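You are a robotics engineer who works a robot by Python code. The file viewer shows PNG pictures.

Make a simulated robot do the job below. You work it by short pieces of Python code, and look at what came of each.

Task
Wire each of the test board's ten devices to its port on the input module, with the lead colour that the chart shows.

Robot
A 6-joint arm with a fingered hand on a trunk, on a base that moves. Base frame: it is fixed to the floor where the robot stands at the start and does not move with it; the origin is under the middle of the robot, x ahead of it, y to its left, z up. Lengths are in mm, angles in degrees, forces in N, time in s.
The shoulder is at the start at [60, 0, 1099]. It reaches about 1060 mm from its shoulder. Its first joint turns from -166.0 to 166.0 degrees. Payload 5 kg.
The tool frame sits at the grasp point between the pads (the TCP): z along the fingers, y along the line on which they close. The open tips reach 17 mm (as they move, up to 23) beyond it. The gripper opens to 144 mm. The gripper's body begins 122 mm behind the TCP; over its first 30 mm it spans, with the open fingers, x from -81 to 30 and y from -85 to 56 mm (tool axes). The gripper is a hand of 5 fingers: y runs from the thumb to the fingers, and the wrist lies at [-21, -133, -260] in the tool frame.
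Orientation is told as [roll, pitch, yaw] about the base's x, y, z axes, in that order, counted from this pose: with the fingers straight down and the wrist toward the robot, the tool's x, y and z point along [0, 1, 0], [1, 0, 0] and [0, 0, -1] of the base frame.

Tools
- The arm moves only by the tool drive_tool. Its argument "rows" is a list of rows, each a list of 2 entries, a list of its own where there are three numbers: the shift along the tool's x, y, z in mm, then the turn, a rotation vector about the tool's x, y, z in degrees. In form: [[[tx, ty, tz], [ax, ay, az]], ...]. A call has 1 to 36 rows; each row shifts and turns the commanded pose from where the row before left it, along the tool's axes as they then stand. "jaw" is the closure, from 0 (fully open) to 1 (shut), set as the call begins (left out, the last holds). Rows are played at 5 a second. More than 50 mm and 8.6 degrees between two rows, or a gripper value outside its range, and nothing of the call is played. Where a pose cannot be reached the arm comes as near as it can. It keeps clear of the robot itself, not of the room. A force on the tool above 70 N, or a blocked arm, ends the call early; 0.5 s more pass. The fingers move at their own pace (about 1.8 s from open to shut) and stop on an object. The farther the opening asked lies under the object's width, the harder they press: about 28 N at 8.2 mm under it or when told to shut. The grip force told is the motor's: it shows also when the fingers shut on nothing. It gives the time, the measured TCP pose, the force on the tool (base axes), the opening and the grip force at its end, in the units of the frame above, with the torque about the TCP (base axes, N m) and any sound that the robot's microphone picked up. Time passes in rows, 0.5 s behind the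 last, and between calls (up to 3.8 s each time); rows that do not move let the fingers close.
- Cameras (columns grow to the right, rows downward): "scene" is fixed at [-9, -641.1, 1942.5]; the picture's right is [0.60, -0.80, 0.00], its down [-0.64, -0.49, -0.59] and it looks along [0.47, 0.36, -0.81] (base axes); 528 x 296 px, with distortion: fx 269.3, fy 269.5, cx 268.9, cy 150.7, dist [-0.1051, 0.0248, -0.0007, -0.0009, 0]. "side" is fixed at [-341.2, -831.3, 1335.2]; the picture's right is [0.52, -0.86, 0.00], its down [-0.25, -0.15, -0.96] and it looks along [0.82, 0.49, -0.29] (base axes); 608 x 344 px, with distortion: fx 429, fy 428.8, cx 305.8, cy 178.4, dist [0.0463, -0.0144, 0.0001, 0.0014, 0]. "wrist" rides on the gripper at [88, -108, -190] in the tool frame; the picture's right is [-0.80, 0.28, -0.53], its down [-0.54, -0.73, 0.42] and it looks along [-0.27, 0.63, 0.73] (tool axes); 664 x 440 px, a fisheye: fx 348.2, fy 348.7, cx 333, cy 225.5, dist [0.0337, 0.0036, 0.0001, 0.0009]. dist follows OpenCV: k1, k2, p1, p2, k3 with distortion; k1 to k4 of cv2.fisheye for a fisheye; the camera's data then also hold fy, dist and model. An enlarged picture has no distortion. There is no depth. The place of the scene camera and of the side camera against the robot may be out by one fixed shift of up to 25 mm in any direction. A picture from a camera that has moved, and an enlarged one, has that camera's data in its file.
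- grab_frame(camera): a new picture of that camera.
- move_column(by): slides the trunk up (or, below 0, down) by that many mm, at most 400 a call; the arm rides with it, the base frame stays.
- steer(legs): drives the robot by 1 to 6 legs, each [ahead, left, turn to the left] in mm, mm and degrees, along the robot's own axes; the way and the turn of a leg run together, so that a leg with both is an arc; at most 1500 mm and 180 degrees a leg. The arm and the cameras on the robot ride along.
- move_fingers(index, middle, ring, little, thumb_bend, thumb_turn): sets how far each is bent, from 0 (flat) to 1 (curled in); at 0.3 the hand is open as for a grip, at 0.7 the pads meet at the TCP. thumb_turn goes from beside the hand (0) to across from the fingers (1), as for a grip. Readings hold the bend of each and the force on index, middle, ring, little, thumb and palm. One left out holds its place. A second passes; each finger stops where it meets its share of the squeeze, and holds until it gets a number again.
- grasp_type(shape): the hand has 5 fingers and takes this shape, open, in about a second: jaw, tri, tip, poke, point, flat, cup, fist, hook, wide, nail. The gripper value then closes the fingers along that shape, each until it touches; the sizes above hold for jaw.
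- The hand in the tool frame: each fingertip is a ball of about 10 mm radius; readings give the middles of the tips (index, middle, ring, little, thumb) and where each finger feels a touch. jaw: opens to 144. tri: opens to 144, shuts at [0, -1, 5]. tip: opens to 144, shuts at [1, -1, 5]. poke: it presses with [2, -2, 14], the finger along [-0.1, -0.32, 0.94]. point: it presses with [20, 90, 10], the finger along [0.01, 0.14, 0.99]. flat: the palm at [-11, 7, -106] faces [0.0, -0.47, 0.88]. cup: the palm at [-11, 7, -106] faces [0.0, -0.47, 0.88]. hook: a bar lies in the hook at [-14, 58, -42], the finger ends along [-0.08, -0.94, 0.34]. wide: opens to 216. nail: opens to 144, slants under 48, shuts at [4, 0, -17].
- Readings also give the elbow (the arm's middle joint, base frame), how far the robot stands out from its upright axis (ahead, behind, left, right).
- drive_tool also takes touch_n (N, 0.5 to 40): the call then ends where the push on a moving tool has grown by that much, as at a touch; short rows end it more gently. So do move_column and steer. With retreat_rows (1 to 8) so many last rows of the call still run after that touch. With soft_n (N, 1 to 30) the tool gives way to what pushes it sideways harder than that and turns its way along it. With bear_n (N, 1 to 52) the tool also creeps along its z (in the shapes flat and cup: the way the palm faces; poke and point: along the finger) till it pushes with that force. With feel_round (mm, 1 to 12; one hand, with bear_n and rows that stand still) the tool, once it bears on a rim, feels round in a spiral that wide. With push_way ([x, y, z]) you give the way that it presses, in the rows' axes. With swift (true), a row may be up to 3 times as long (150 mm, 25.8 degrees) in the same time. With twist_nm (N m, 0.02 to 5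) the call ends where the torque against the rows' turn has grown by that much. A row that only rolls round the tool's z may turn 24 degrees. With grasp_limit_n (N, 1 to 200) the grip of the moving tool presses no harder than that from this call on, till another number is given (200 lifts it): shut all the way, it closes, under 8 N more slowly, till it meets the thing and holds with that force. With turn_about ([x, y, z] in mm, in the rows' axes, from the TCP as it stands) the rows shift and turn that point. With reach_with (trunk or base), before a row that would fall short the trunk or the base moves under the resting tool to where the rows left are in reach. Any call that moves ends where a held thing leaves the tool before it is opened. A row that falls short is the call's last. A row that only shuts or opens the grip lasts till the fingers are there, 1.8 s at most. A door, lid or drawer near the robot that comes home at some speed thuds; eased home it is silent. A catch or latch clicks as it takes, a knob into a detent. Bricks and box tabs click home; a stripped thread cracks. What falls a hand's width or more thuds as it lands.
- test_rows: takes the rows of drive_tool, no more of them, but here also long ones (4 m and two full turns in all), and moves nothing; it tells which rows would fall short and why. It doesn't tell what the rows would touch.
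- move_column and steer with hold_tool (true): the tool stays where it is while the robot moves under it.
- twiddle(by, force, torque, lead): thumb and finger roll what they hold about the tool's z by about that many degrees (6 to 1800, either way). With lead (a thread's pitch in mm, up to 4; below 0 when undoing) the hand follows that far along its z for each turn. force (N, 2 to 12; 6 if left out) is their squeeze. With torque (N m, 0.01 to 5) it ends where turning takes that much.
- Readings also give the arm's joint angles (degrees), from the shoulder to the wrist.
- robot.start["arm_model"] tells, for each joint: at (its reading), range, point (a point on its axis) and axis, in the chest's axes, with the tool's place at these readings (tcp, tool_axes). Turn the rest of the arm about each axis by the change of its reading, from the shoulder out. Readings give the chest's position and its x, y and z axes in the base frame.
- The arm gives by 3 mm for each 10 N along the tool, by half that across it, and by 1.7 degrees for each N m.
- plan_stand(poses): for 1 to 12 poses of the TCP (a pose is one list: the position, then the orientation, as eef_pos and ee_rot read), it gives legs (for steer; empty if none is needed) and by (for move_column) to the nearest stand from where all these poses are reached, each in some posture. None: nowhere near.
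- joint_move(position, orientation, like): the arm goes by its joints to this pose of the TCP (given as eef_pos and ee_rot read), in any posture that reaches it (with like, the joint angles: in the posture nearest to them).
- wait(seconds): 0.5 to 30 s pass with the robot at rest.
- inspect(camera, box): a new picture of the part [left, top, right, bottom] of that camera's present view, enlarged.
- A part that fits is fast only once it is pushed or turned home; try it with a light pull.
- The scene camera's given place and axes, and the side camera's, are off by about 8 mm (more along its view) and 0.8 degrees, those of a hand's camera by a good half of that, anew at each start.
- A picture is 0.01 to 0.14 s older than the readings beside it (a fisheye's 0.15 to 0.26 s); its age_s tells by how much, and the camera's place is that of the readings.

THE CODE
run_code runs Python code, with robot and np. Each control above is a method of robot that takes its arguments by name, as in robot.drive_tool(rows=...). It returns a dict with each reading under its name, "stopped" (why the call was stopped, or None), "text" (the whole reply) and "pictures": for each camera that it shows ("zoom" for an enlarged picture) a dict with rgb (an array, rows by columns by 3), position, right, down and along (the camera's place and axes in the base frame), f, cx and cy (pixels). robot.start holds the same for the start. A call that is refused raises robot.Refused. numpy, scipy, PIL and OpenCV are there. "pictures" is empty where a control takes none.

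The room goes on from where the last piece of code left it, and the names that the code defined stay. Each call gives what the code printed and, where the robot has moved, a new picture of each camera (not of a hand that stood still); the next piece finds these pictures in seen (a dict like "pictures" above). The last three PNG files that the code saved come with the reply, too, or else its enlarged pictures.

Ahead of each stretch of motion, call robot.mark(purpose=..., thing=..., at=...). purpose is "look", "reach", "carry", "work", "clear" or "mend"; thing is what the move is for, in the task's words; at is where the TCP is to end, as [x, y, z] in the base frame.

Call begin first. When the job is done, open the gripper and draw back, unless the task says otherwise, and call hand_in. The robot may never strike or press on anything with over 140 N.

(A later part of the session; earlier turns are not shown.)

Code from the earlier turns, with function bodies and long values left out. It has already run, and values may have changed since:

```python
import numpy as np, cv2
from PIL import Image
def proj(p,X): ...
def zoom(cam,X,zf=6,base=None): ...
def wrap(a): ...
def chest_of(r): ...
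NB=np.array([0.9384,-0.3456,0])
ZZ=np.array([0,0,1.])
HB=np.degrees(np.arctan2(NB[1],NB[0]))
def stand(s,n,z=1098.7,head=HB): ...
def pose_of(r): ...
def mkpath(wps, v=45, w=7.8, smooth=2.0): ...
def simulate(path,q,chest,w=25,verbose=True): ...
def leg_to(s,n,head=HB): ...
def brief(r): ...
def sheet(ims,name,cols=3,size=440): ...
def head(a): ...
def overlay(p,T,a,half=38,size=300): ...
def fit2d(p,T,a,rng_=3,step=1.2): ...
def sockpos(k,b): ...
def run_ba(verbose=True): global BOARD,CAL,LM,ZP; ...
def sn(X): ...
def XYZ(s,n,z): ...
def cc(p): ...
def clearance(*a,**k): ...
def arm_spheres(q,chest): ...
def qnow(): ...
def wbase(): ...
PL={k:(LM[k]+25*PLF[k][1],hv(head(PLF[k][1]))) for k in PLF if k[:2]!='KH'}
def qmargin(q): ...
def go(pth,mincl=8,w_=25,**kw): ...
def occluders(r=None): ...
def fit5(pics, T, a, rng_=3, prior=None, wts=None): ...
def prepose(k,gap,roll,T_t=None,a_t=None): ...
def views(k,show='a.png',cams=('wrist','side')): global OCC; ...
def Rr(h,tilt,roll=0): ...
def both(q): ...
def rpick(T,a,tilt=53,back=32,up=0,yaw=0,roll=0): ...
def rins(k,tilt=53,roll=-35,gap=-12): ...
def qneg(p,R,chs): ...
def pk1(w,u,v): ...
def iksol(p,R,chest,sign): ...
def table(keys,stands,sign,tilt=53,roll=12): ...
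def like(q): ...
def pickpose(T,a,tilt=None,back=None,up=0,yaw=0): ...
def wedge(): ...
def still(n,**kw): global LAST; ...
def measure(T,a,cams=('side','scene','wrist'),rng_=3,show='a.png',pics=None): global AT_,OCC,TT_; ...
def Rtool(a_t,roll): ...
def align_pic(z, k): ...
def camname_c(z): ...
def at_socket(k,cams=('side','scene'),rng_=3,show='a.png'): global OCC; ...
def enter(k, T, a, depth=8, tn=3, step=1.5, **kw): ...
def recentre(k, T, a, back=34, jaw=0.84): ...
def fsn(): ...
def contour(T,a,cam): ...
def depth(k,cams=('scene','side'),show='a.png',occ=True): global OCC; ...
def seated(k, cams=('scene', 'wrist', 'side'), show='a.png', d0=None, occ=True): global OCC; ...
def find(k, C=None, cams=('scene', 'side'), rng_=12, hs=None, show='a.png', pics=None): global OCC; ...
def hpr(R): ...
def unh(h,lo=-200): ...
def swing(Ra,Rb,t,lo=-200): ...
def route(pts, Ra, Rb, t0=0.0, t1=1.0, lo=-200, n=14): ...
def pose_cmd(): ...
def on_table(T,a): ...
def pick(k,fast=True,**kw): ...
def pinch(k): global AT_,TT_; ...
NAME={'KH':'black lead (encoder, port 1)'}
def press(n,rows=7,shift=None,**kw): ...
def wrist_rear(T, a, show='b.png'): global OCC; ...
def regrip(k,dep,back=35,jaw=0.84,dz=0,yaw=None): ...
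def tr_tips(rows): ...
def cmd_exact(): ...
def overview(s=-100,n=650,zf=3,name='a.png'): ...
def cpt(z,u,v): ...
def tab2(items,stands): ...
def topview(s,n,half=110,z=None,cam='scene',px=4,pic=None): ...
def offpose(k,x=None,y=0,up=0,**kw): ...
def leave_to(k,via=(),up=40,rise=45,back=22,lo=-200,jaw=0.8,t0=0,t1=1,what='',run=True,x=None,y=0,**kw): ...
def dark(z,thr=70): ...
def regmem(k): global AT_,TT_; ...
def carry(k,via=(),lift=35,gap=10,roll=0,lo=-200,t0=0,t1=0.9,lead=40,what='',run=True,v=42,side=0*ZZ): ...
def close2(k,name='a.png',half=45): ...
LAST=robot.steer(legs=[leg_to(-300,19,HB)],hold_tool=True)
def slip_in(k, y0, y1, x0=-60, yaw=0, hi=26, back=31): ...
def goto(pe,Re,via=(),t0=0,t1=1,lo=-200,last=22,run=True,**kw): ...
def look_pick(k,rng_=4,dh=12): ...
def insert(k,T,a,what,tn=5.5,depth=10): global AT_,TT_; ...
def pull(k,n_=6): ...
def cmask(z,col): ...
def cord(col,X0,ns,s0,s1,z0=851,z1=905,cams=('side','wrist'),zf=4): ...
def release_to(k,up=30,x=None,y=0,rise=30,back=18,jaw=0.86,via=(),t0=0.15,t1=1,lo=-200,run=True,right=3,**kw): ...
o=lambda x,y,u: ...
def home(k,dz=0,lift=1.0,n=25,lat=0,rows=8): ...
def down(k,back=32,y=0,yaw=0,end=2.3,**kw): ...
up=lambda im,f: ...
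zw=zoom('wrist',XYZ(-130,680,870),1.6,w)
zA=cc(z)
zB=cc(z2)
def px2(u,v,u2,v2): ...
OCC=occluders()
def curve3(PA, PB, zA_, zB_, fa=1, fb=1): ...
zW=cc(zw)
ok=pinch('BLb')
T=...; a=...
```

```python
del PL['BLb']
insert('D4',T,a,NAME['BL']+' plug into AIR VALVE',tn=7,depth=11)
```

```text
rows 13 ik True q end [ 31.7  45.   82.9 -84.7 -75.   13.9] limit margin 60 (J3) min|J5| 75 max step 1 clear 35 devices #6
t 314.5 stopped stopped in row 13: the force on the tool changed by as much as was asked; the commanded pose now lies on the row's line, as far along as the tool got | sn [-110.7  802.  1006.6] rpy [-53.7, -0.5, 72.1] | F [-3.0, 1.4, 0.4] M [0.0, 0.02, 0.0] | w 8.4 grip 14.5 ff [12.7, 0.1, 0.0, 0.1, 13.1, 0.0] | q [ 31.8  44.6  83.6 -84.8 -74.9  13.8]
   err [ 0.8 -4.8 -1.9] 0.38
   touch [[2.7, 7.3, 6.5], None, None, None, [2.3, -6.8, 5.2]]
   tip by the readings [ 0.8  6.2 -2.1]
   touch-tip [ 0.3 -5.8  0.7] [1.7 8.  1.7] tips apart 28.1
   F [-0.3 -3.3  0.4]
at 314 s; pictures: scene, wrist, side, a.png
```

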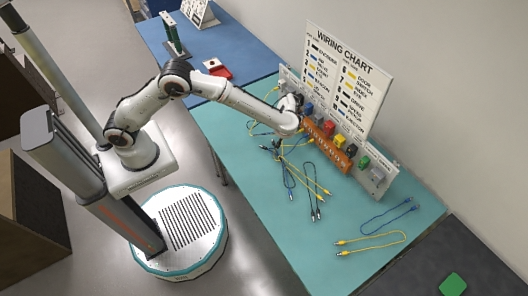

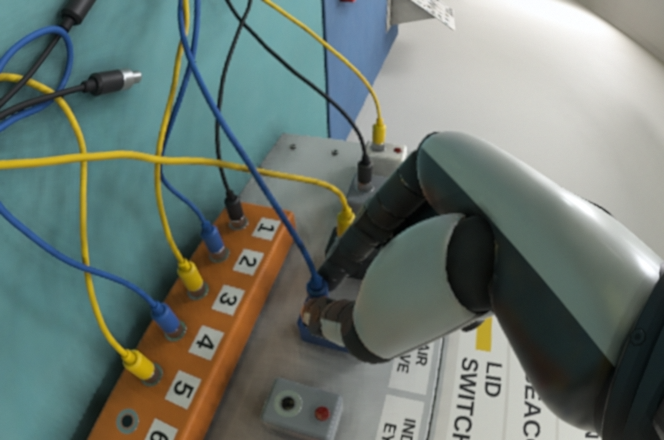

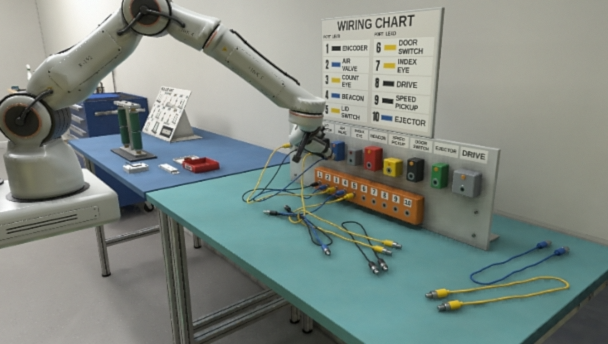

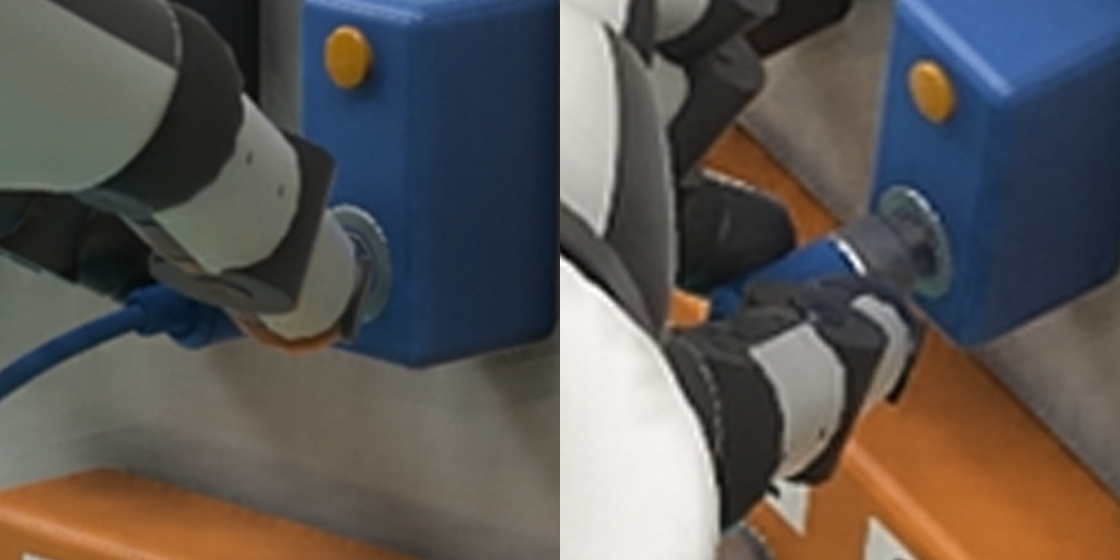

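```python
T=regrip('D4',6.3,back=34,jaw=0.87,dz=-2.0);d=wrist_rear(T,NB);close2('D4')
```

```text
shift [-1.3 -3.5 -5. ] yaw -1.868621221651864
rows 4 ik True q end [ 31.6  43.8  86.  -83.8 -72.5  11.8] limit margin 61 (J3) min|J5| 72 max step 1 clear 37 devices #6
t 315.7 stopped None | sn [-112.2  800.5 1003.1] rpy [-53.8, -0.5, 70.6] | F [-0.6, 0.2, -0.8] M [0.01, 0.01, 0.01] | w 18.1 grip 0.0 ff [0.0, 0.0, 0.0, 0.0, 0.1, 0.1] | q [ 31.7  43.7  85.9 -83.9 -72.9  11.9]
   err [-0.4  0.3  1.7] 0.38
   tips [ 0.8 19.5  5.7] [  0.8 -21.    4.5] height [149.4 149.7]
   wrist: plug axis against pinch: right 0.5 up -2.1 (score 0.58)
at 316 s; pictures: scene, wrist, side, b.png, a.png
```

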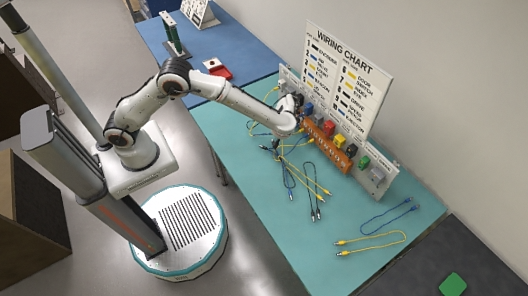

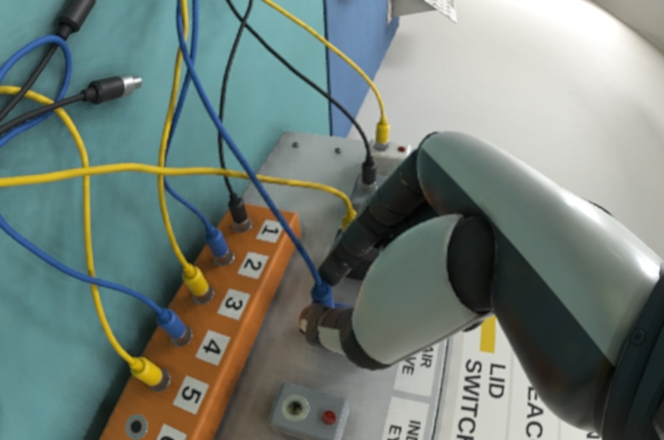

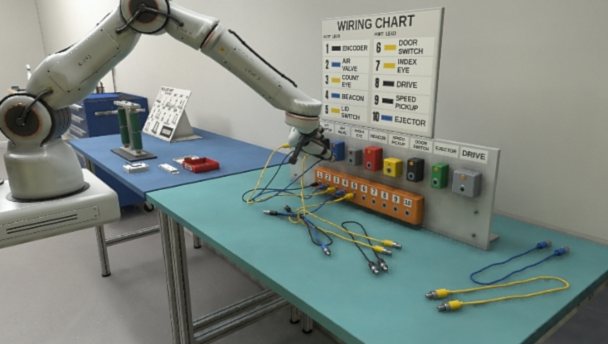

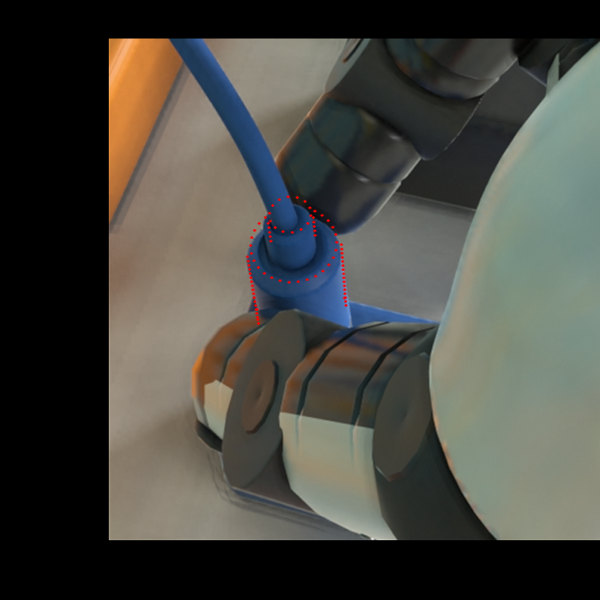

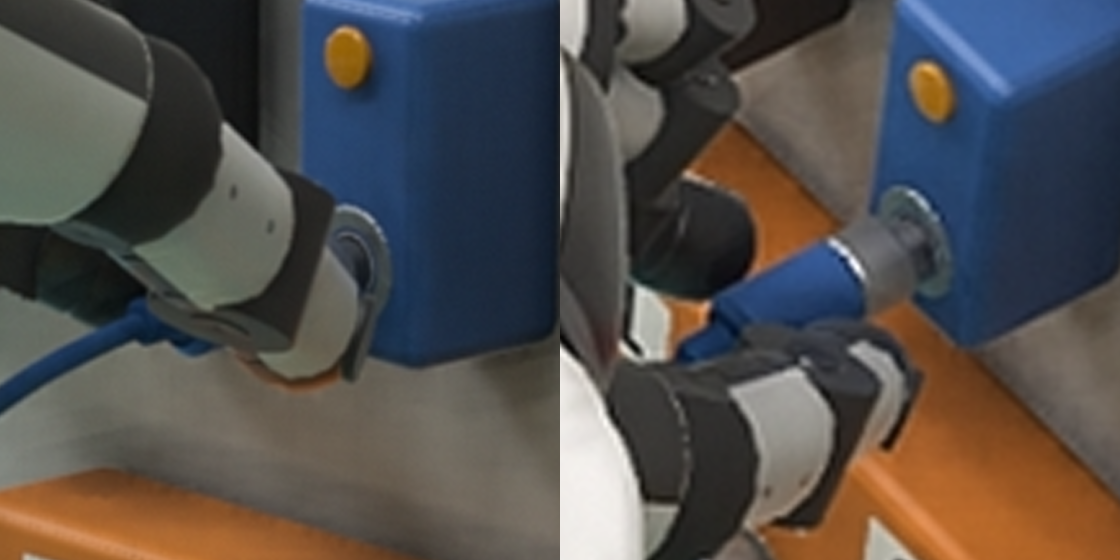

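```python
home('D4',lift=1.2,lat=0.6)
```

```text
t 317.2 stopped None | sn [-111.4  799.1 1001.3] rpy [-53.5, -0.5, 70.4] | F [-3.0, -0.4, 0.3] M [-0.02, 0.03, -0.12] | w 8.4 grip 28.3 ff [29.2, 0.0, 0.0, 0.0, 29.5, 0.0] | q [ 31.8  43.7  86.1 -84.  -72.8  12. ]
   touch [[2.7, 6.2, 3.8], None, None, None, [-2.5, -7.6, 3.8]]
   touch-tip [-1.3 -6.1 -2.2] [0.3 8.3 1.8] tips apart 29.3
   F [ 1.4 -2.7  0.3]
t 318.9 stopped None | sn [-113.8  807.4 1002.9] rpy [-53.2, -0.6, 71.0] | F [-20.5, 11.2, 0.7] M [0.05, 0.09, 0.1] | w 8.3 grip 27.9 ff [32.7, 0.0, 0.0, 0.1, 30.1, 0.1] | q [ 31.2  45.2  83.2 -84.9 -73.3  14.2]
    heard snap
   touch [[1.8, 4.6, 5.6], None, None, None, [1.6, -8.3, 4.0]]
   touch-tip [-0.2 -7.7  0. ] [-0.1  8.8  0. ] tips apart 29.4
   F [ -3.6 -23.1   0.7] advance [-2.3  8.3  1.6] heard snap
t 320.2 stopped None | sn [-112.8  805.2 1004.2] rpy [-53.7, -0.4, 70.7] | F [6.0, -0.3, -2.0] M [0.04, 0.05, 0.07] | w 8.2 grip 28.3 ff [28.5, 0.0, 0.1, 0.0, 26.8, 0.1] | q [ 31.5  44.2  84.9 -84.1 -73.   12.6]
   touch [[2.2, 4.9, 4.6], None, None, None, [0.4, -9.7, 3.9]]
   pull [-1.7  5.7 -2. ] moved [ 1.  -2.2  1.3] HOLDS
at 320 s; pictures: scene, wrist, side, a.png
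```

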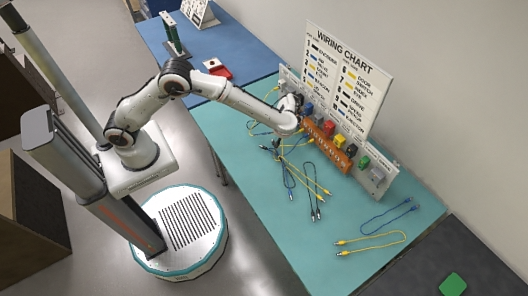

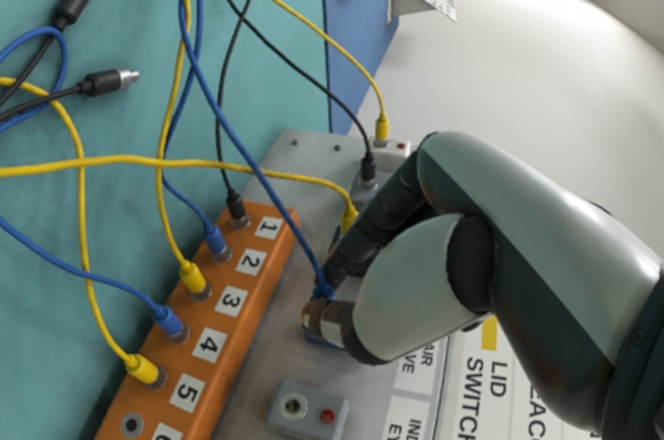

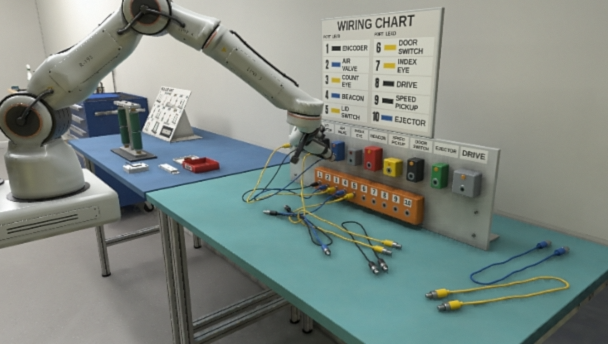

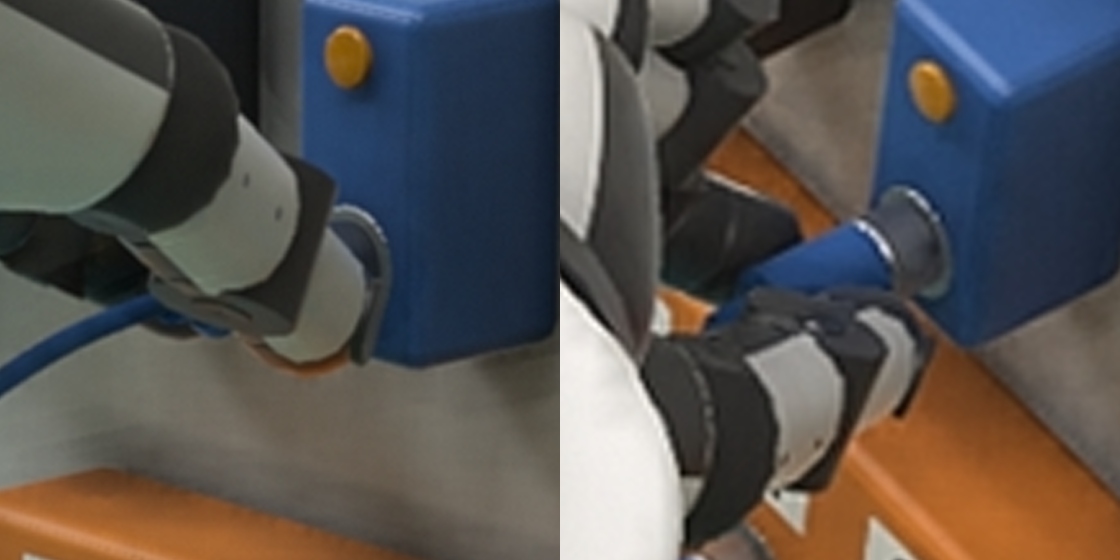

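```python
CAMP={c:cc(zoom(c,XYZ(0,800,900),6))['position'] for c in ('scene','side')};print({c:sn(v).round() for c,v in CAMP.items()})
def occ_at(p,R,q=None,chest=None):
    p0,R0=pose_of(LAST);C,r=occluders();C=((C-p0)@R0)@R.T+p
    if q is not None: A,ra=arm_spheres(q,chest);C=np.vstack([C,A]);r=np.r_[r,ra]
    return C,r
def sight(X,cam,O):
    d=cam-X;d/=np.linalg.norm(d);v=O[0]-X;t=np.clip(v@d,0,None);g=np.linalg.norm(v-t[:,None]*d,axis=1)-O[1];far=t>45
    return g[~far].min(),g[far].min()
chs=stand(60,40,1177,HB)
for k in ['P4','P5','P6','P7','P8','P9','P10','D5','D6','D7','D8','D9','D10']:
    out=[]
    for ro in (10,0,-10,-20,-30):
        p,R=rins(k,55,ro,gap=10);p=p+4*ZZ;q=iksol(p,R,chs if k not in('P4','P5') else chest_of(LAST),-1);O=occ_at(p,R,q,chs if k not in('P4','P5') else chest_of(LAST));X=sockpos(k,BOARD)-14*NB
        out.append('%d: sc %d/%d sd %d/%d'%(ro,*sight(X,CAMP['scene'],O),*sight(X,CAMP['side'],O)))
    print(k,' | '.join(out))
```

```text
{'scene': array([ 561.,  197., 1927.]), 'side': array([ 855.,  -61., 1319.])}
P4 10: sc 14/20 sd 2/2 | 0: sc 13/19 sd 1/1 | -10: sc 11/15 sd 0/2 | -20: sc 9/13 sd 0/4 | -30: sc 8/12 sd 1/10
P5 10: sc 14/17 sd 1/1 | 0: sc 13/19 sd 0/0 | -10: sc 11/15 sd 0/1 | -20: sc 9/13 sd 0/3 | -30: sc 8/12 sd 0/7
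P6 10: sc 15/15 sd 1/0 | 0: sc 13/20 sd 0/0 | -10: sc 11/15 sd 0/0 | -20: sc 10/13 sd -1/2 | -30: sc 8/12 sd 0/6
P7 10: sc 15/13 sd 0/0 | 0: sc 13/20 sd 0/-1 | -10: sc 11/17 sd -1/0 | -20: sc 10/13 sd -1/1 | -30: sc 8/12 sd 0/4
P8 10: sc 15/11 sd 0/-1 | 0: sc 13/18 sd -1/-2 | -10: sc 12/17 sd -2/-1 | -20: sc 10/13 sd -2/0 | -30: sc 8/12 sd -1/3
P9 10: sc 15/10 sd 0/-2 | 0: sc 14/15 sd -2/-3 | -10: sc 12/17 sd -3/-2 | -20: sc 10/14 sd -3/0 | -30: sc 8/12 sd -2/2
P10 10: sc 15/8 sd 0/-7 | 0: sc 14/12 sd -2/-4 | -10: sc 12/18 sd -3/-4 | -20: sc 10/14 sd -3/-1 | -30: sc 9/12 sd -3/1
D5 10: sc 13/15 sd 0/0 | 0: sc 12/17 sd 0/0 | -10: sc 10/13 sd 0/2 | -20: sc 8/11 sd 0/5 | -30: sc 7/11 sd 1/11
D6 10: sc 14/9 sd 0/-1 | 0: sc 12/17 sd -1/-1 | -10: sc 10/13 sd -1/0 | -20: sc 8/11 sd -1/3 | -30: sc 7/10 sd 0/9
D7 10: sc 14/5 sd -2/-3 | 0: sc 12/15 sd -3/-3 | -10: sc 10/14 sd -3/-1 | -20: sc 9/11 sd -2/1 | -30: sc 7/9 sd -1/5
D8 10: sc 14/2 sd -3/-6 | 0: sc 13/7 sd -5/-5 | -10: sc 11/14 sd -4/-3 | -20: sc 9/12 sd -4/0 | -30: sc 7/9 sd -2/3
D9 10: sc 15/-1 sd -4/-11 | 0: sc 13/1 sd -6/-8 | -10: sc 12/13 sd -6/-6 | -20: sc 10/12 sd -6/-2 | -30: sc 8/10 sd -4/1
D10 10: sc 16/-3 sd -4/-16 | 0: sc 14/-1 sd -7/-12 | -10: sc 12/6 sd -9/-9 | -20: sc 10/13 sd -8/-5 | -30: sc 8/10 sd -6/-1
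at 320 s; pictures: 755_zoom.png, 756_zoom.png
```

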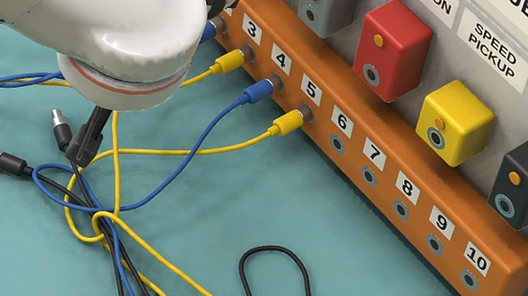

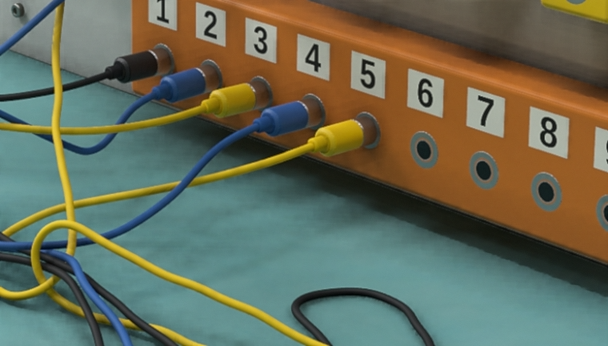

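```python
ims=[]
for k,c,h in [('YXa',(238,712),-76),('YXb',(245,665),-76),('KBa',(282,590),-120),('KBb',(287,619),-120),('BMb',(152,566),-110)]:
    ims.append(find(k,C=XYZ(*c,ZP),rng_=12,hs=np.arange(h-24,h+25,6),show=None)[0])
for k in ('YRa','YRb','BRa','BRb'):
    h=wrap(head(PL[k][1])-HB);ims.append(find(k,rng_=12,hs=np.arange(h-18,h+19,6),show=None)[0])
sheet(ims,'a.png',5,280)
im,tp=topview(300,720,350,px=1.7);Image.fromarray(im).save('b.png')
its=[('KAa',pickpose(*PL['KAa'],yaw=-25)),('pull',(XYZ(-380,400,950),Rr(HB+85,55,0))),('P9',rins('P9',55,5)),('P6',rins('P6',55,10)),('YXa',pickpose(*PL['YXa'])),('KBa',pickpose(*PL['KBa'])),('KAb',pickpose(*PL['KAb'],yaw=-30))]
tab2(its,[(-100,60,1177),(0,40,1177),(0,100,1177),(100,40,1177),(200,40,1177)])
```

```text
YXa tip [255.2 719.  857.4] heading -73.0 score 0.62
  YXb tip [262.3 673.7 857.4] heading -76.4 score 0.61
  KBa tip [306.  576.3 857.4] heading -118.7 score 0.41
  KBb tip [308.6 601.8 857.4] heading -120.4 score 0.41
  BMb tip [173.3 556.4 857.4] heading -114.3 score 0.50
  YRa tip [423.2 582.4 857.5] heading 156.1 score 0.61
  YRb tip [461.8 565.8 857.5] heading 156.1 score 0.61
  BRa tip [ 467.  1018.2  857.5] heading -7.1 score 0.61
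  BRb tip [ 508.7 1012.7  857.5] heading -7.3 score 0.60
(-100, 60, 1177) KAa [14 65 69|-105 -131 2] c18 pull [-9 27 128|-99 -90 -18] c115 P9 [38 57 80|-78 -80 4] c31 P6 [29 52 94|-67 -77 -2] c31 YXa [22 43 118|22 -54 -54] c24 KBa [16 46 112|88 -64 -71] c24 KAb [23 49 103|-90 -87 -13] c24
(0, 40, 1177) KAa [5 66 68|-100 -126 5] c18 pull [-22 31 120|-91 -86 -13] c115 P9 [29 52 90|-72 -72 -2] c31 P6 [19 50 99|-59 -70 -7] c31 YXa [9 43 120|39 -56 -58] c24 KBa [3 46 111|102 -69 -70] c24 KAb [11 48 106|-82 -80 -15] c24
(0, 100, 1177) KAa [6 58 84|-108 -115 -5] c18 pull [-25 26 129|-88 -82 -18] c115 P9 [32 47 101|-71 -74 -8] c31 P6 [21 45 110|-57 -73 -13] c31 YXa [10 39 130|38 -64 -52] c24 KBa [4 42 122|98 -70 -62] c24 KAb [13 44 117|-81 -79 -23] c24
(100, 40, 1177) KAa [-3 65 68|-97 -119 6] c18 pull [-32 36 111|-85 -82 -8] c115 P9 [20 48 99|-63 -66 -10] c31 P6 [8 47 104|-49 -65 -14] c31 YXa [-4 42 121|56 -59 -61] c24 KBa [-8 46 111|115 -74 -69] c24 KAb [0 47 108|-74 -74 -18] c24
(200, 40, 1177) KAa [-11 67 64|-93 -115 10] c18 pull [-41 42 98|-82 -78 -1] c115 P9 [9 46 105|-53 -61 -17] c31 P6 [-2 47 105|-38 -60 -19] c31 YXa [-17 44 117|72 -61 -65] c24 KBa [-19 48 106|129 -81 -69] c24 KAb [-11 48 106|-66 -68 -19] c24
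at 320 s; pictures: a.png, b.png
```

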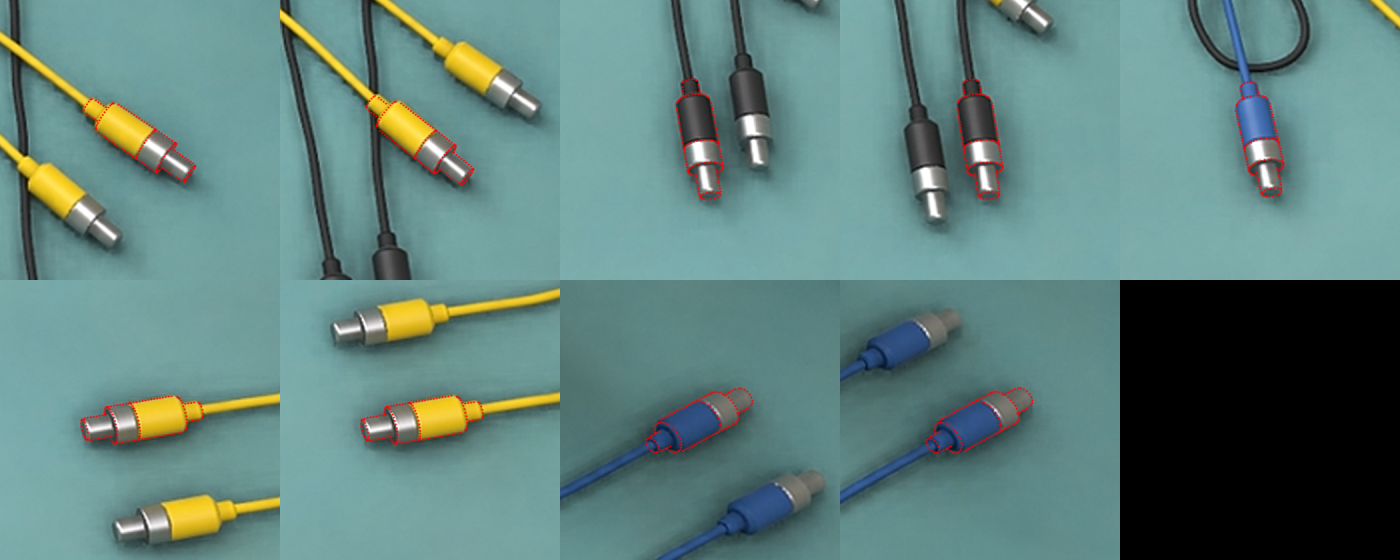

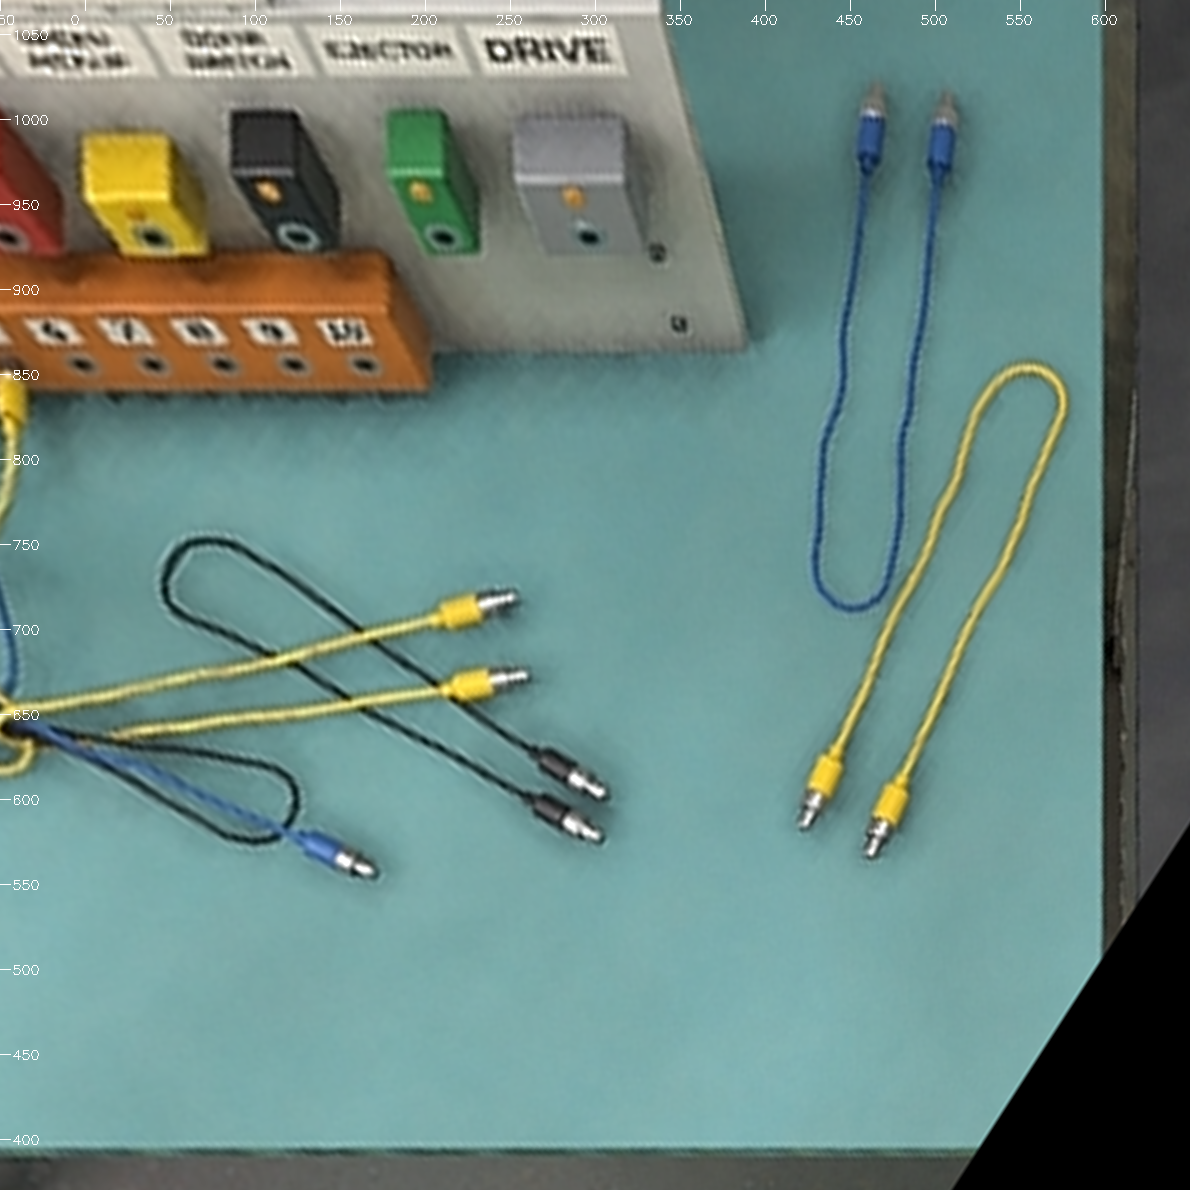

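```python
def tab3(items,stands):
    for st in stands:
        chs=stand(st[0],st[1],st[2],HB);out=[]
        for nm,(p,R),X in items:
            q=iksol(p,R,chs,-1)
            if q is None: out.append(nm+' NONE');continue
            A,ra=arm_spheres(q,chs);O=(np.vstack([A,chs[0]+[0,0,-60],chs[0]+60*NB]),np.r_[ra,150,110])
            def g(cam):
                d=cam-X;d/=np.linalg.norm(d);v=O[0]-X;t=np.clip(v@d,0,None);return (np.linalg.norm(v-t[:,None]*d,axis=1)-O[1]).min()
            out.append(nm+'[%d|%d %d %d]%s c%d v%d/%d'%(*q[2:],'!' if qmargin(q)<8 or abs(q[4])<22 else '',clearance(p,R,q,chs,12,True)[0],g(CAMP['scene']),g(CAMP['side'])))
        print(st,' '.join(out))
pk=lambda k,**kw:(k,pickpose(*PL[k],**kw),PL[k][0])
sk=lambda k,ro:(k,rins(k,55,ro),sockpos(k,BOARD)-14*NB)
its=[pk('KAa',yaw=-25),pk('YRb',yaw=-22),pk('YXa'),pk('KBa'),pk('BRb'),sk('P6',10),sk('P8',5),sk('P10',10),sk('D5',0),sk('D8',-10),sk('D10',-20)]
tab3(its,[(60,100,1177),(120,140,1177),(180,100,1177),(180,160,1177),(250,100,1177),(250,160,1177),(330,140,1177)])
```

```text
(60, 100, 1177) KAa[85|-105 -112 -4] c18 v-12/156 YRb NONE YXa[131|48 -65 -53] c24 v220/269 KBa[122|107 -73 -62] c24 v266/291 BRb NONE P6[114|-50 -71 -17] c31 v43/36 P8[110|-60 -69 -16] c31 v46/45 P10[101|-67 -78 -5] c31 v46/18 D5[120|-56 -50 -16] c32 v38/98 D8[110|-82 -57 -8] c32 v26/107 D10[98|-95 -59 -6] c32 v19/118
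(120, 140, 1177) KAa[93|-104 -103 -9] c18 v-33/89 YRb NONE YXa[137|60 -70 -49] c24 v218/268 KBa[127|115 -75 -57] c24 v252/290 BRb[26|-87 -81 30] c24 v86/11 P6[123|-40 -71 -24] c31 v20/36 P8[121|-52 -68 -24] c31 v23/45 P10[114|-61 -77 -14] c31 v17/19 D5[128|-46 -47 -24] c32 v36/97 D8[122|-76 -53 -15] c32 v24/107 D10[112|-91 -55 -14] c32 v17/119
(180, 100, 1177) KAa[82|-98 -106 -1] c18 v-62/84 YRb NONE YXa[128|70 -66 -57] c24 v218/268 KBa[118|125 -78 -62] c24 v225/266 BRb[32|-86 -74 26] c24 v87/12 P6[117|-35 -66 -24] c31 v28/35 P8[117|-46 -63 -24] c31 v29/44 P10[112|-55 -72 -15] c31 v22/18 D5[119|-42 -41 -24] c32 v37/95 D8[118|-72 -47 -15] c32 v25/105 D10[111|-88 -48 -13] c32 v18/117
(180, 160, 1177) KAa[96|-100 -99 -10] c18 v-46/38 YRb[51|-145 -148 -28] c24 v84/264 YXa[137|72 -71 -49] c24 v211/255 KBa[127|125 -77 -56] c24 v204/234 BRb[57|-82 -73 12] c24 v77/18 P6[127|-30 -71 -28] c31 v7/36 P8[127|-42 -67 -29] c31 v7/45 P10[122|-53 -75 -20] c31 v-5/19 D5[130|-35 -43 -30] c32 v34/96 D8[129|-69 -49 -20] c32 v23/106 D10[121|-86 -50 -18] c32 v16/118
(250, 100, 1177) KAa[78|-94 -104 1] c18 v-39/43 YRb NONE YXa[124|81 -66 -61] c24 v194/232 KBa[113|136 -83 -63] c24 v184/210 BRb[53|-81 -66 13] c24 v86/16 P6[116|-27 -63 -27] c31 v23/34 P8[117|-37 -60 -28] c31 v21/43 P10[115|-46 -69 -19] c31 v6/18 D5[116|-33 -36 -30] c32 v36/93 D8[120|-64 -41 -20] c32 v25/104 D10[116|-83 -42 -17] c32 v18/116
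(250, 160, 1177) KAa[92|-96 -97 -6] c18 v-41/-3 YRb[63|-146 -140 -28] c24 v59/256 YXa[132|84 -70 -54] c24 v178/198 KBa[122|137 -81 -57] c24 v161/177 BRb[70|-77 -67 3] c24 v58/21 P6[126|-20 -68 -30] c31 v2/35 P8[128|-32 -65 -32] c31 v-1/44 P10[125|-43 -73 -24] c31 v-21/19 D5[126|-24 -38 -36] c32 v34/94 D8[131|-60 -43 -25] c32 v23/105 D10[126|-80 -44 -22] c32 v16/118
(330, 140, 1177) KAa[80|-91 -98 0] c18 v-5/-34 YRb[66|-139 -140 -22] c24 v12/194 YXa[122|96 -69 -63] c24 v149/144 KBa[111|147 -88 -60] c24 v122/123 BRb[77|-71 -61 -2] c24 v45/22 P6[119|-13 -62 -32] c31 v-2/34 P8[123|-23 -60 -34] c31 v-2/43 P10[124|-33 -69 -26] c31 v-30/18 D5[116|-16 -32 -42] c32 v35/72 D8[127|-50 -35 -30] c32 v24/103 D10[127|-72 -36 -25] c32 v17/116
at 320 s; pictures: none, as the robot has not moved
```

```python
its=[pk('KAa',yaw=-25),pk('YRb',yaw=-10),pk('YRb',yaw=-16),pk('BRb'),sk('P6',10),sk('P8',5),sk('P10',10),sk('D10',-20)]
tab3(its,[(120,160,1177),(150,150,1177),(150,130,1177),(170,140,1177)])
def poly(pts,step=4):
    P=np.array([XYZ(*p) for p in pts]);L=np.r_[0,np.cumsum(np.linalg.norm(np.diff(P,axis=0),axis=1))];t=np.arange(0,L[-1],step);return np.stack([np.interp(t,L,P[:,j]) for j in range(3)],1)
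CORDS={'YMup':poly([(-30,640,868),(-40,652,875),(-65,672,890),(-82,680,902),(-100,693,919),(-124,713,937),(-141,729,953),(-175,765,990)]),
 'BMa':poly([(-60,780,895),(-50,740,885),(-25,690,875),(-30,655,872),(-60,622,868),(-95,610,865),(-109,620,864),(-100,642,858),(-70,645,860),(-35,637,873)]),
 'YX':poly([(60,670,865),(0,645,882),(-27,635,891),(-40,628,878),(-30,625,860)]),
 'BLup':poly([(-225,610,870),(-195,655,905),(-170,690,925),(-135,745,975),(-111,785,1000)]),
 'KAb':poly([tuple(sn(PL['KAb'][0]-d*PL['KAb'][1])+[0,0,5]) for d in (12,44)]+[(-112,655,864),(-40,636,872)])}
def cordcl(p,R,w=6):
    p0,R0=pose_of(LAST);C,r=occluders();Ct=(C-p0)@R0;Ct[:,1]+=np.sign(Ct[:,1])*w*np.clip(1+Ct[:,2]/90,0,1)*(np.abs(Ct[:,0])<20)*(Ct[:,0]>-9)
    Ct=np.vstack([Ct]+[np.array([88,-111,-196])*t+np.array([20,-125,-245])*(1-t) for t in np.linspace(0,1,8)]);r=np.r_[r,[9]*7,17];C=Ct@R.T+p;out={}
    for k,P in CORDS.items():
        d=np.linalg.norm(C[:,None]-P[None],axis=2)-r[:,None]-2;i=np.unravel_index(d.argmin(),d.shape);out[k]=(round(float(d.min())),Ct[i[0]].round().astype(int).tolist())
    return out
for yaw in (-15,-22,-28,-35):
    print(yaw,cordcl(*pickpose(*PL['KAa'],yaw=yaw,up=1.5)), 'board',clearance(*pickpose(*PL['KAa'],yaw=yaw,up=1.5),None,None,12,True))
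```

```text
(120, 160, 1177) KAa[98|-104 -101 -12] c18 v-37/75 YRb[47|-161 -141 -44]! c24 v132/265 YRb[41|-151 -151 -35] c24 v117/257 BRb[38|-85 -80 23] c24 v84/14 P6[126|-39 -73 -26] c31 v14/36 P8[125|-51 -69 -26] c31 v17/45 P10[117|-61 -77 -16] c31 v9/19 D10[115|-90 -55 -15] c32 v16/119
(150, 150, 1177) KAa[95|-102 -101 -9] c18 v-40/64 YRb[49|-159 -141 -41]! c24 v118/266 YRb[44|-149 -150 -33] c24 v103/259 BRb[45|-84 -76 19] c24 v84/16 P6[125|-35 -71 -26] c31 v13/36 P8[124|-47 -68 -27] c31 v15/45 P10[118|-57 -76 -17] c31 v6/19 D10[116|-89 -52 -16] c32 v17/119
(150, 130, 1177) KAa[90|-101 -104 -7] c18 v-52/79 YRb[40|-152 -150 -37] c24 v110/257 YRb[33|-136 -166 -21]! c24 v95/242 BRb[36|-85 -77 24] c24 v85/13 P6[122|-37 -69 -25] c31 v20/36 P8[121|-48 -66 -25] c31 v22/45 P10[115|-58 -75 -15] c31 v15/19 D10[113|-89 -52 -14] c32 v17/118
(170, 140, 1177) KAa[92|-100 -102 -7] c18 v-55/59 YRb[49|-156 -143 -39]! c24 v107/265 YRb[44|-146 -151 -30] c24 v92/259 BRb[47|-84 -74 18] c24 v84/16 P6[124|-33 -69 -26] c31 v15/36 P8[123|-45 -66 -27] c31 v15/44 P10[118|-55 -75 -18] c31 v6/19 D10[117|-87 -50 -16] c32 v17/118
-15 {'YMup': (-14, [4, -44, -78]), 'BMa': (8, [2, -34, -24]), 'YX': (16, [0, 15, -118]), 'BLup': (63, [0, -23, 5]), 'KAb': (-3, [2, -34, -24])} board (-13.21600579106564, 'devices', 24)
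-22 {'YMup': (-8, [4, -44, -78]), 'BMa': (5, [2, -34, -24]), 'YX': (15, [5, -45, -100]), 'BLup': (65, [0, -23, 5]), 'KAb': (-2, [2, -35, -28])} board (8.797848095762333, 'devices', 24)
-28 {'YMup': (-3, [4, -44, -78]), 'BMa': (2, [1, -32, -19]), 'YX': (7, [5, -45, -100]), 'BLup': (67, [0, -23, 5]), 'KAb': (-2, [2, -35, -28])} board (26.43191450031668, 'table', 25)
-35 {'YMup': (3, [4, -44, -73]), 'BMa': (-1, [1, -32, -19]), 'YX': (0, [5, -45, -100]), 'BLup': (69, [0, -23, 5]), 'KAb': (-1, [2, -37, -33])} board (26.43191450031668, 'table', 25)
at 320 s; pictures: none, as the robot has not moved
```

```python
NAME.update({'KA':'black lead (speed pickup, port 9)','KB':'black lead (drive, port 8)','YX':'yellow lead (index eye, port 7)','YR':'yellow lead (door switch, port 6)','BR':'blue lead (ejector, port 10)'})
robot.mark(purpose='reach',thing=NAME['KA']+' plug',at=pickpose(*PL['KAa'],yaw=-28,back=29)[0].round().tolist())
p,R=pose_cmd();p1=p+40*ZZ-20*NB;Rm=Rr(HB+35,55,1.5);pm=XYZ(-112,665,1040)
wps=[(p,R),(p+6*ZZ-3*NB,R,5),(p1,R,20)]+route([p1,XYZ(-110,730,1050),pm],R,Rm,0.1,1)[1:]
print([iksol(pm,Rm,stand(s,n,1177,HB),-1) for s,n in ((-300,21),(-70,83),(155,145))])
go(mkpath(wps,45,8,2),jaw=0.84)
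LAST=robot.steer(legs=[leg_to(155,145,HB)],hold_tool=True);brief(LAST);print(sn(chest_of(LAST)[0]),LAST['robot x, y, heading'])
```

```text
[array([  39.8,   46.3,   76.6,  -86.9, -118.9,   22.6]), array([ 23. ,  23.2, 115.8, -88.1, -92.3,   2.9]), array([ -6.1,  11.4, 133.5, -73. , -68.9,  -7.1])]
rows 11 ik True q end [  39.9   45.9   77.   -86.9 -119.    22.5] limit margin 45 (J5) min|J5| 73 max step 9 clear 37 devices #6
t 322.9 stopped None | sn [-111.7  665.  1039. ] rpy [-55.1, -1.3, 105.0] | F [0.3, -0.8, 0.0] M [0.0, 0.02, -0.01] | w 24.2 grip 0.0 ff [0.0, 0.1, 0.0, 0.0, 0.0, 0.1] | q [  39.8   46.1   77.   -87.  -118.5   22. ]
   err [ 0.3  0.  -1. ] 0.32
t 332.6 stopped None | sn [-116.8  664.7 1038.8] rpy [-55.4, -1.3, 105.1] | F [-0.4, 0.2, 0.0] M [0.01, -0.01, -0.02] | w 24.2 grip 0.0 ff [0.1, 0.0, 0.1, 0.1, 0.0, 0.0] | q [ -5.6  11.1 134.3 -72.4 -68.8  -8.2]
[ 150.9  147.6 1176.1] [71.9, -230.8, -19.5]
at 333 s; pictures: scene, wrist, side
```

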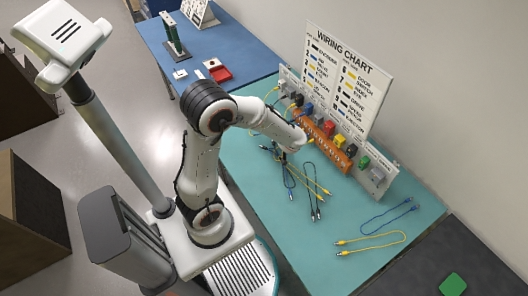

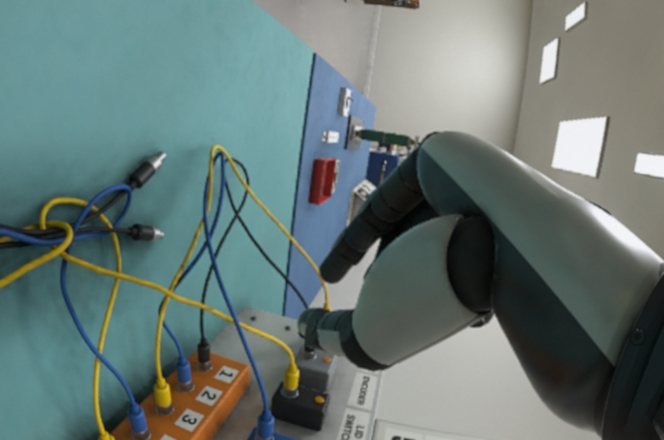

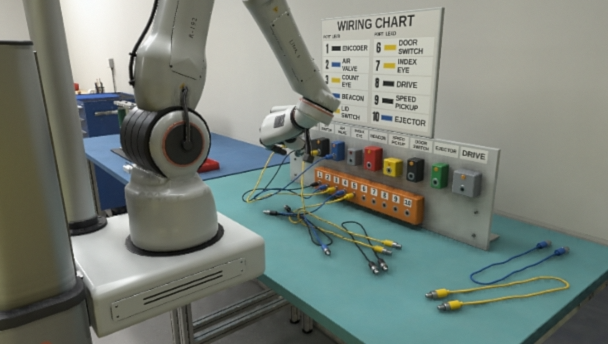

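```python
def find5(k,cams=('side','scene','wrist'),rng_=3,show='a.png'):
    global OCC
    OCC=occluders();T,a=PL[k];wb=wbase();pics=[cc(zoom(c,T-25*a,5 if c=='wrist' else 6,wb if c=='wrist' else None)) for c in cams]
    T,a,s,n=fit5(pics,T,a,rng_);print(' ',k,sn(T),'heading %.1f pitch %.1f'%(wrap(head(a)-HB),np.degrees(np.arcsin(a[2]))),s,'body',sn(T-32*a))
    ims=[overlay(z,T,a,50,420) for z in pics]
    if show: sheet(ims,show,len(ims),420)
    return T,a
old=dict(PL)
T,a=find5('KAa',('side','wrist'));find('KAa',cams=('side',),rng_=3,hs=[112,116,120],show=None);print(sn(old['KAa'][0]));PL['KAa']=old['KAa']
o=lambda x,y,u:offpose('KAa',x,y,u,yaw=-28)
def side_off(P,d): return (P[0]-d*NB,P[1])
p,R=pose_cmd();pa=side_off(o(-29,0,60),22);pb=side_off(o(-29,0,24),6)
pth=mkpath(route([p,XYZ(-120,600,1010),pa[0]],R,pa[1],0,0.85)+[pb+(18,),o(-29,0,17)+(7,)],45,8,2)
simulate(pth,qnow(),chest_of(LAST),14)
for p_,R_ in pth: print(sn(p_).round(),round(hpr(R_)[0]),{k:v[0] for k,v in cordcl(p_,R_).items()},round(clearance(p_,R_,None,None,12,True)[0]))
```

```text
KAa [-156.6  591.9  858.9] heading 118.1 pitch -2.0 [0.32, 0.4] body [-128.4  607.   860. ]
  KAa tip [-161.7  594.   857.8] heading 119.5 score 0.37
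[-162.   594.8  857.2]
rows 14 ik True q end [  -8.3   50.2   98.5 -100.8 -100.4   -9.4] limit margin 13 (J3) min|J5| 69 max step 6 clear 31 devices #24
[-117.  665. 1039.] 35 {'YMup': 92, 'BMa': 155, 'YX': 154, 'BLup': 82, 'KAb': 160} 162
[-117.  661. 1037.] 37 {'YMup': 91, 'BMa': 154, 'YX': 152, 'BLup': 83, 'KAb': 158} 164
[-118.  649. 1032.] 42 {'YMup': 91, 'BMa': 154, 'YX': 146, 'BLup': 86, 'KAb': 152} 169
[-118.  633. 1025.] 49 {'YMup': 91, 'BMa': 149, 'YX': 138, 'BLup': 91, 'KAb': 143} 176
[-119.  616. 1017.] 56 {'YMup': 93, 'BMa': 140, 'YX': 132, 'BLup': 96, 'KAb': 136} 179
[-120.  604. 1007.] 63 {'YMup': 92, 'BMa': 128, 'YX': 125, 'BLup': 97, 'KAb': 128} 169
[-122.  597.  993.] 70 {'YMup': 86, 'BMa': 114, 'YX': 114, 'BLup': 92, 'KAb': 116} 143
[-125.  594.  974.] 78 {'YMup': 76, 'BMa': 96, 'YX': 100, 'BLup': 81, 'KAb': 99} 110
[-128.  591.  956.] 85 {'YMup': 65, 'BMa': 79, 'YX': 85, 'BLup': 71, 'KAb': 82} 81
[-130.  589.  932.] 89 {'YMup': 51, 'BMa': 58, 'YX': 65, 'BLup': 61, 'KAb': 63} 60
[-132.  592.  911.] 90 {'YMup': 35, 'BMa': 39, 'YX': 45, 'BLup': 56, 'KAb': 44} 49
[-132.  598.  895.] 90 {'YMup': 21, 'BMa': 26, 'YX': 32, 'BLup': 54, 'KAb': 28} 41
[-132.  604.  885.] 90 {'YMup': 11, 'BMa': 20, 'YX': 24, 'BLup': 55, 'KAb': 17} 35
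[-132.  607.  881.] 90 {'YMup': 6, 'BMa': 17, 'YX': 21, 'BLup': 56, 'KAb': 11} 32
[-132.  608.  879.] 90 {'YMup': 4, 'BMa': 17, 'YX': 21, 'BLup': 56, 'KAb': 10} 31
at 333 s; pictures: a.png
```

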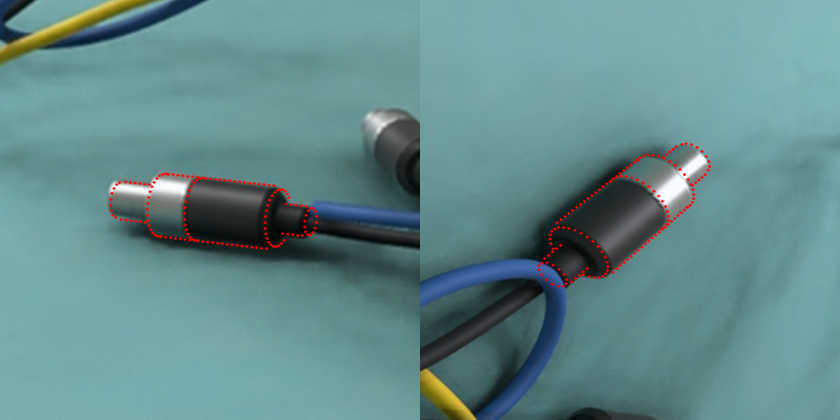

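```python
OCC=occluders();wb=wbase();ims=[]
for k in ('P2','P3','P4','D3','D4'):
    T=sockpos(k,BOARD)+12*NB;z=cc(zoom('wrist',T-30*NB,5,wb));T1,uv,s,x=fit2d(z,T,NB,7,1.0);v=T-z['position'];print(k,sn(T1)-sn(T),round(s,2),'range %.0f'%np.linalg.norm(v),'view',(sn(T)-sn(z['position']))/np.linalg.norm(v));ims.append(overlay(z,T,NB,40,300))
for k in ('KAa','KAb'):
    T,a=PL[k];z=cc(zoom('wrist',T-30*a,5,wb));T1,uv,s,x=fit2d(z,T,a,7,1.0);print(k,sn(T1)-sn(T),round(s,2));ims.append(overlay(z,T,a,40,300))
p,R=pose_of(LAST);z=cc(zoom('side',p,6));im=np.ascontiguousarray(z['rgb'])
for f in np.array(LAST['fingertips'])[[0,4]]:
    X=p+R@f;u,v=proj(z,X)[0];cv2.circle(im,(int(u*8),int(v*8)),int(80*z['f']/((X-z['position'])@z['along'])),(255,0,0),1,cv2.LINE_AA,3)
ims.append(im[40:306,170:436]);sheet(ims,'a.png',4,330)
```

```text
P2 [ 1.4 -0.7 -2.9] 0.71 range 416 view [-0.6  0.7 -0.4]
P3 [ 0.5 -1.  -2. ] 0.74 range 395 view [-0.5  0.7 -0.5]
P4 [ 1.4 -0.7 -2.3] 0.73 range 376 view [-0.4  0.8 -0.5]
D3 [ 0.3 -0.2 -1.7] 0.79 range 413 view [-0.7  0.7 -0.2]
D4 [ 0.8  0.1 -1.9] 0.6 range 366 view [-0.6  0.8 -0.2]
KAa [ 1.5 -1.6 -2. ] 0.44
KAb [ 1.4 -1.2 -2.2] 0.39
at 333 s; pictures: a.png
```

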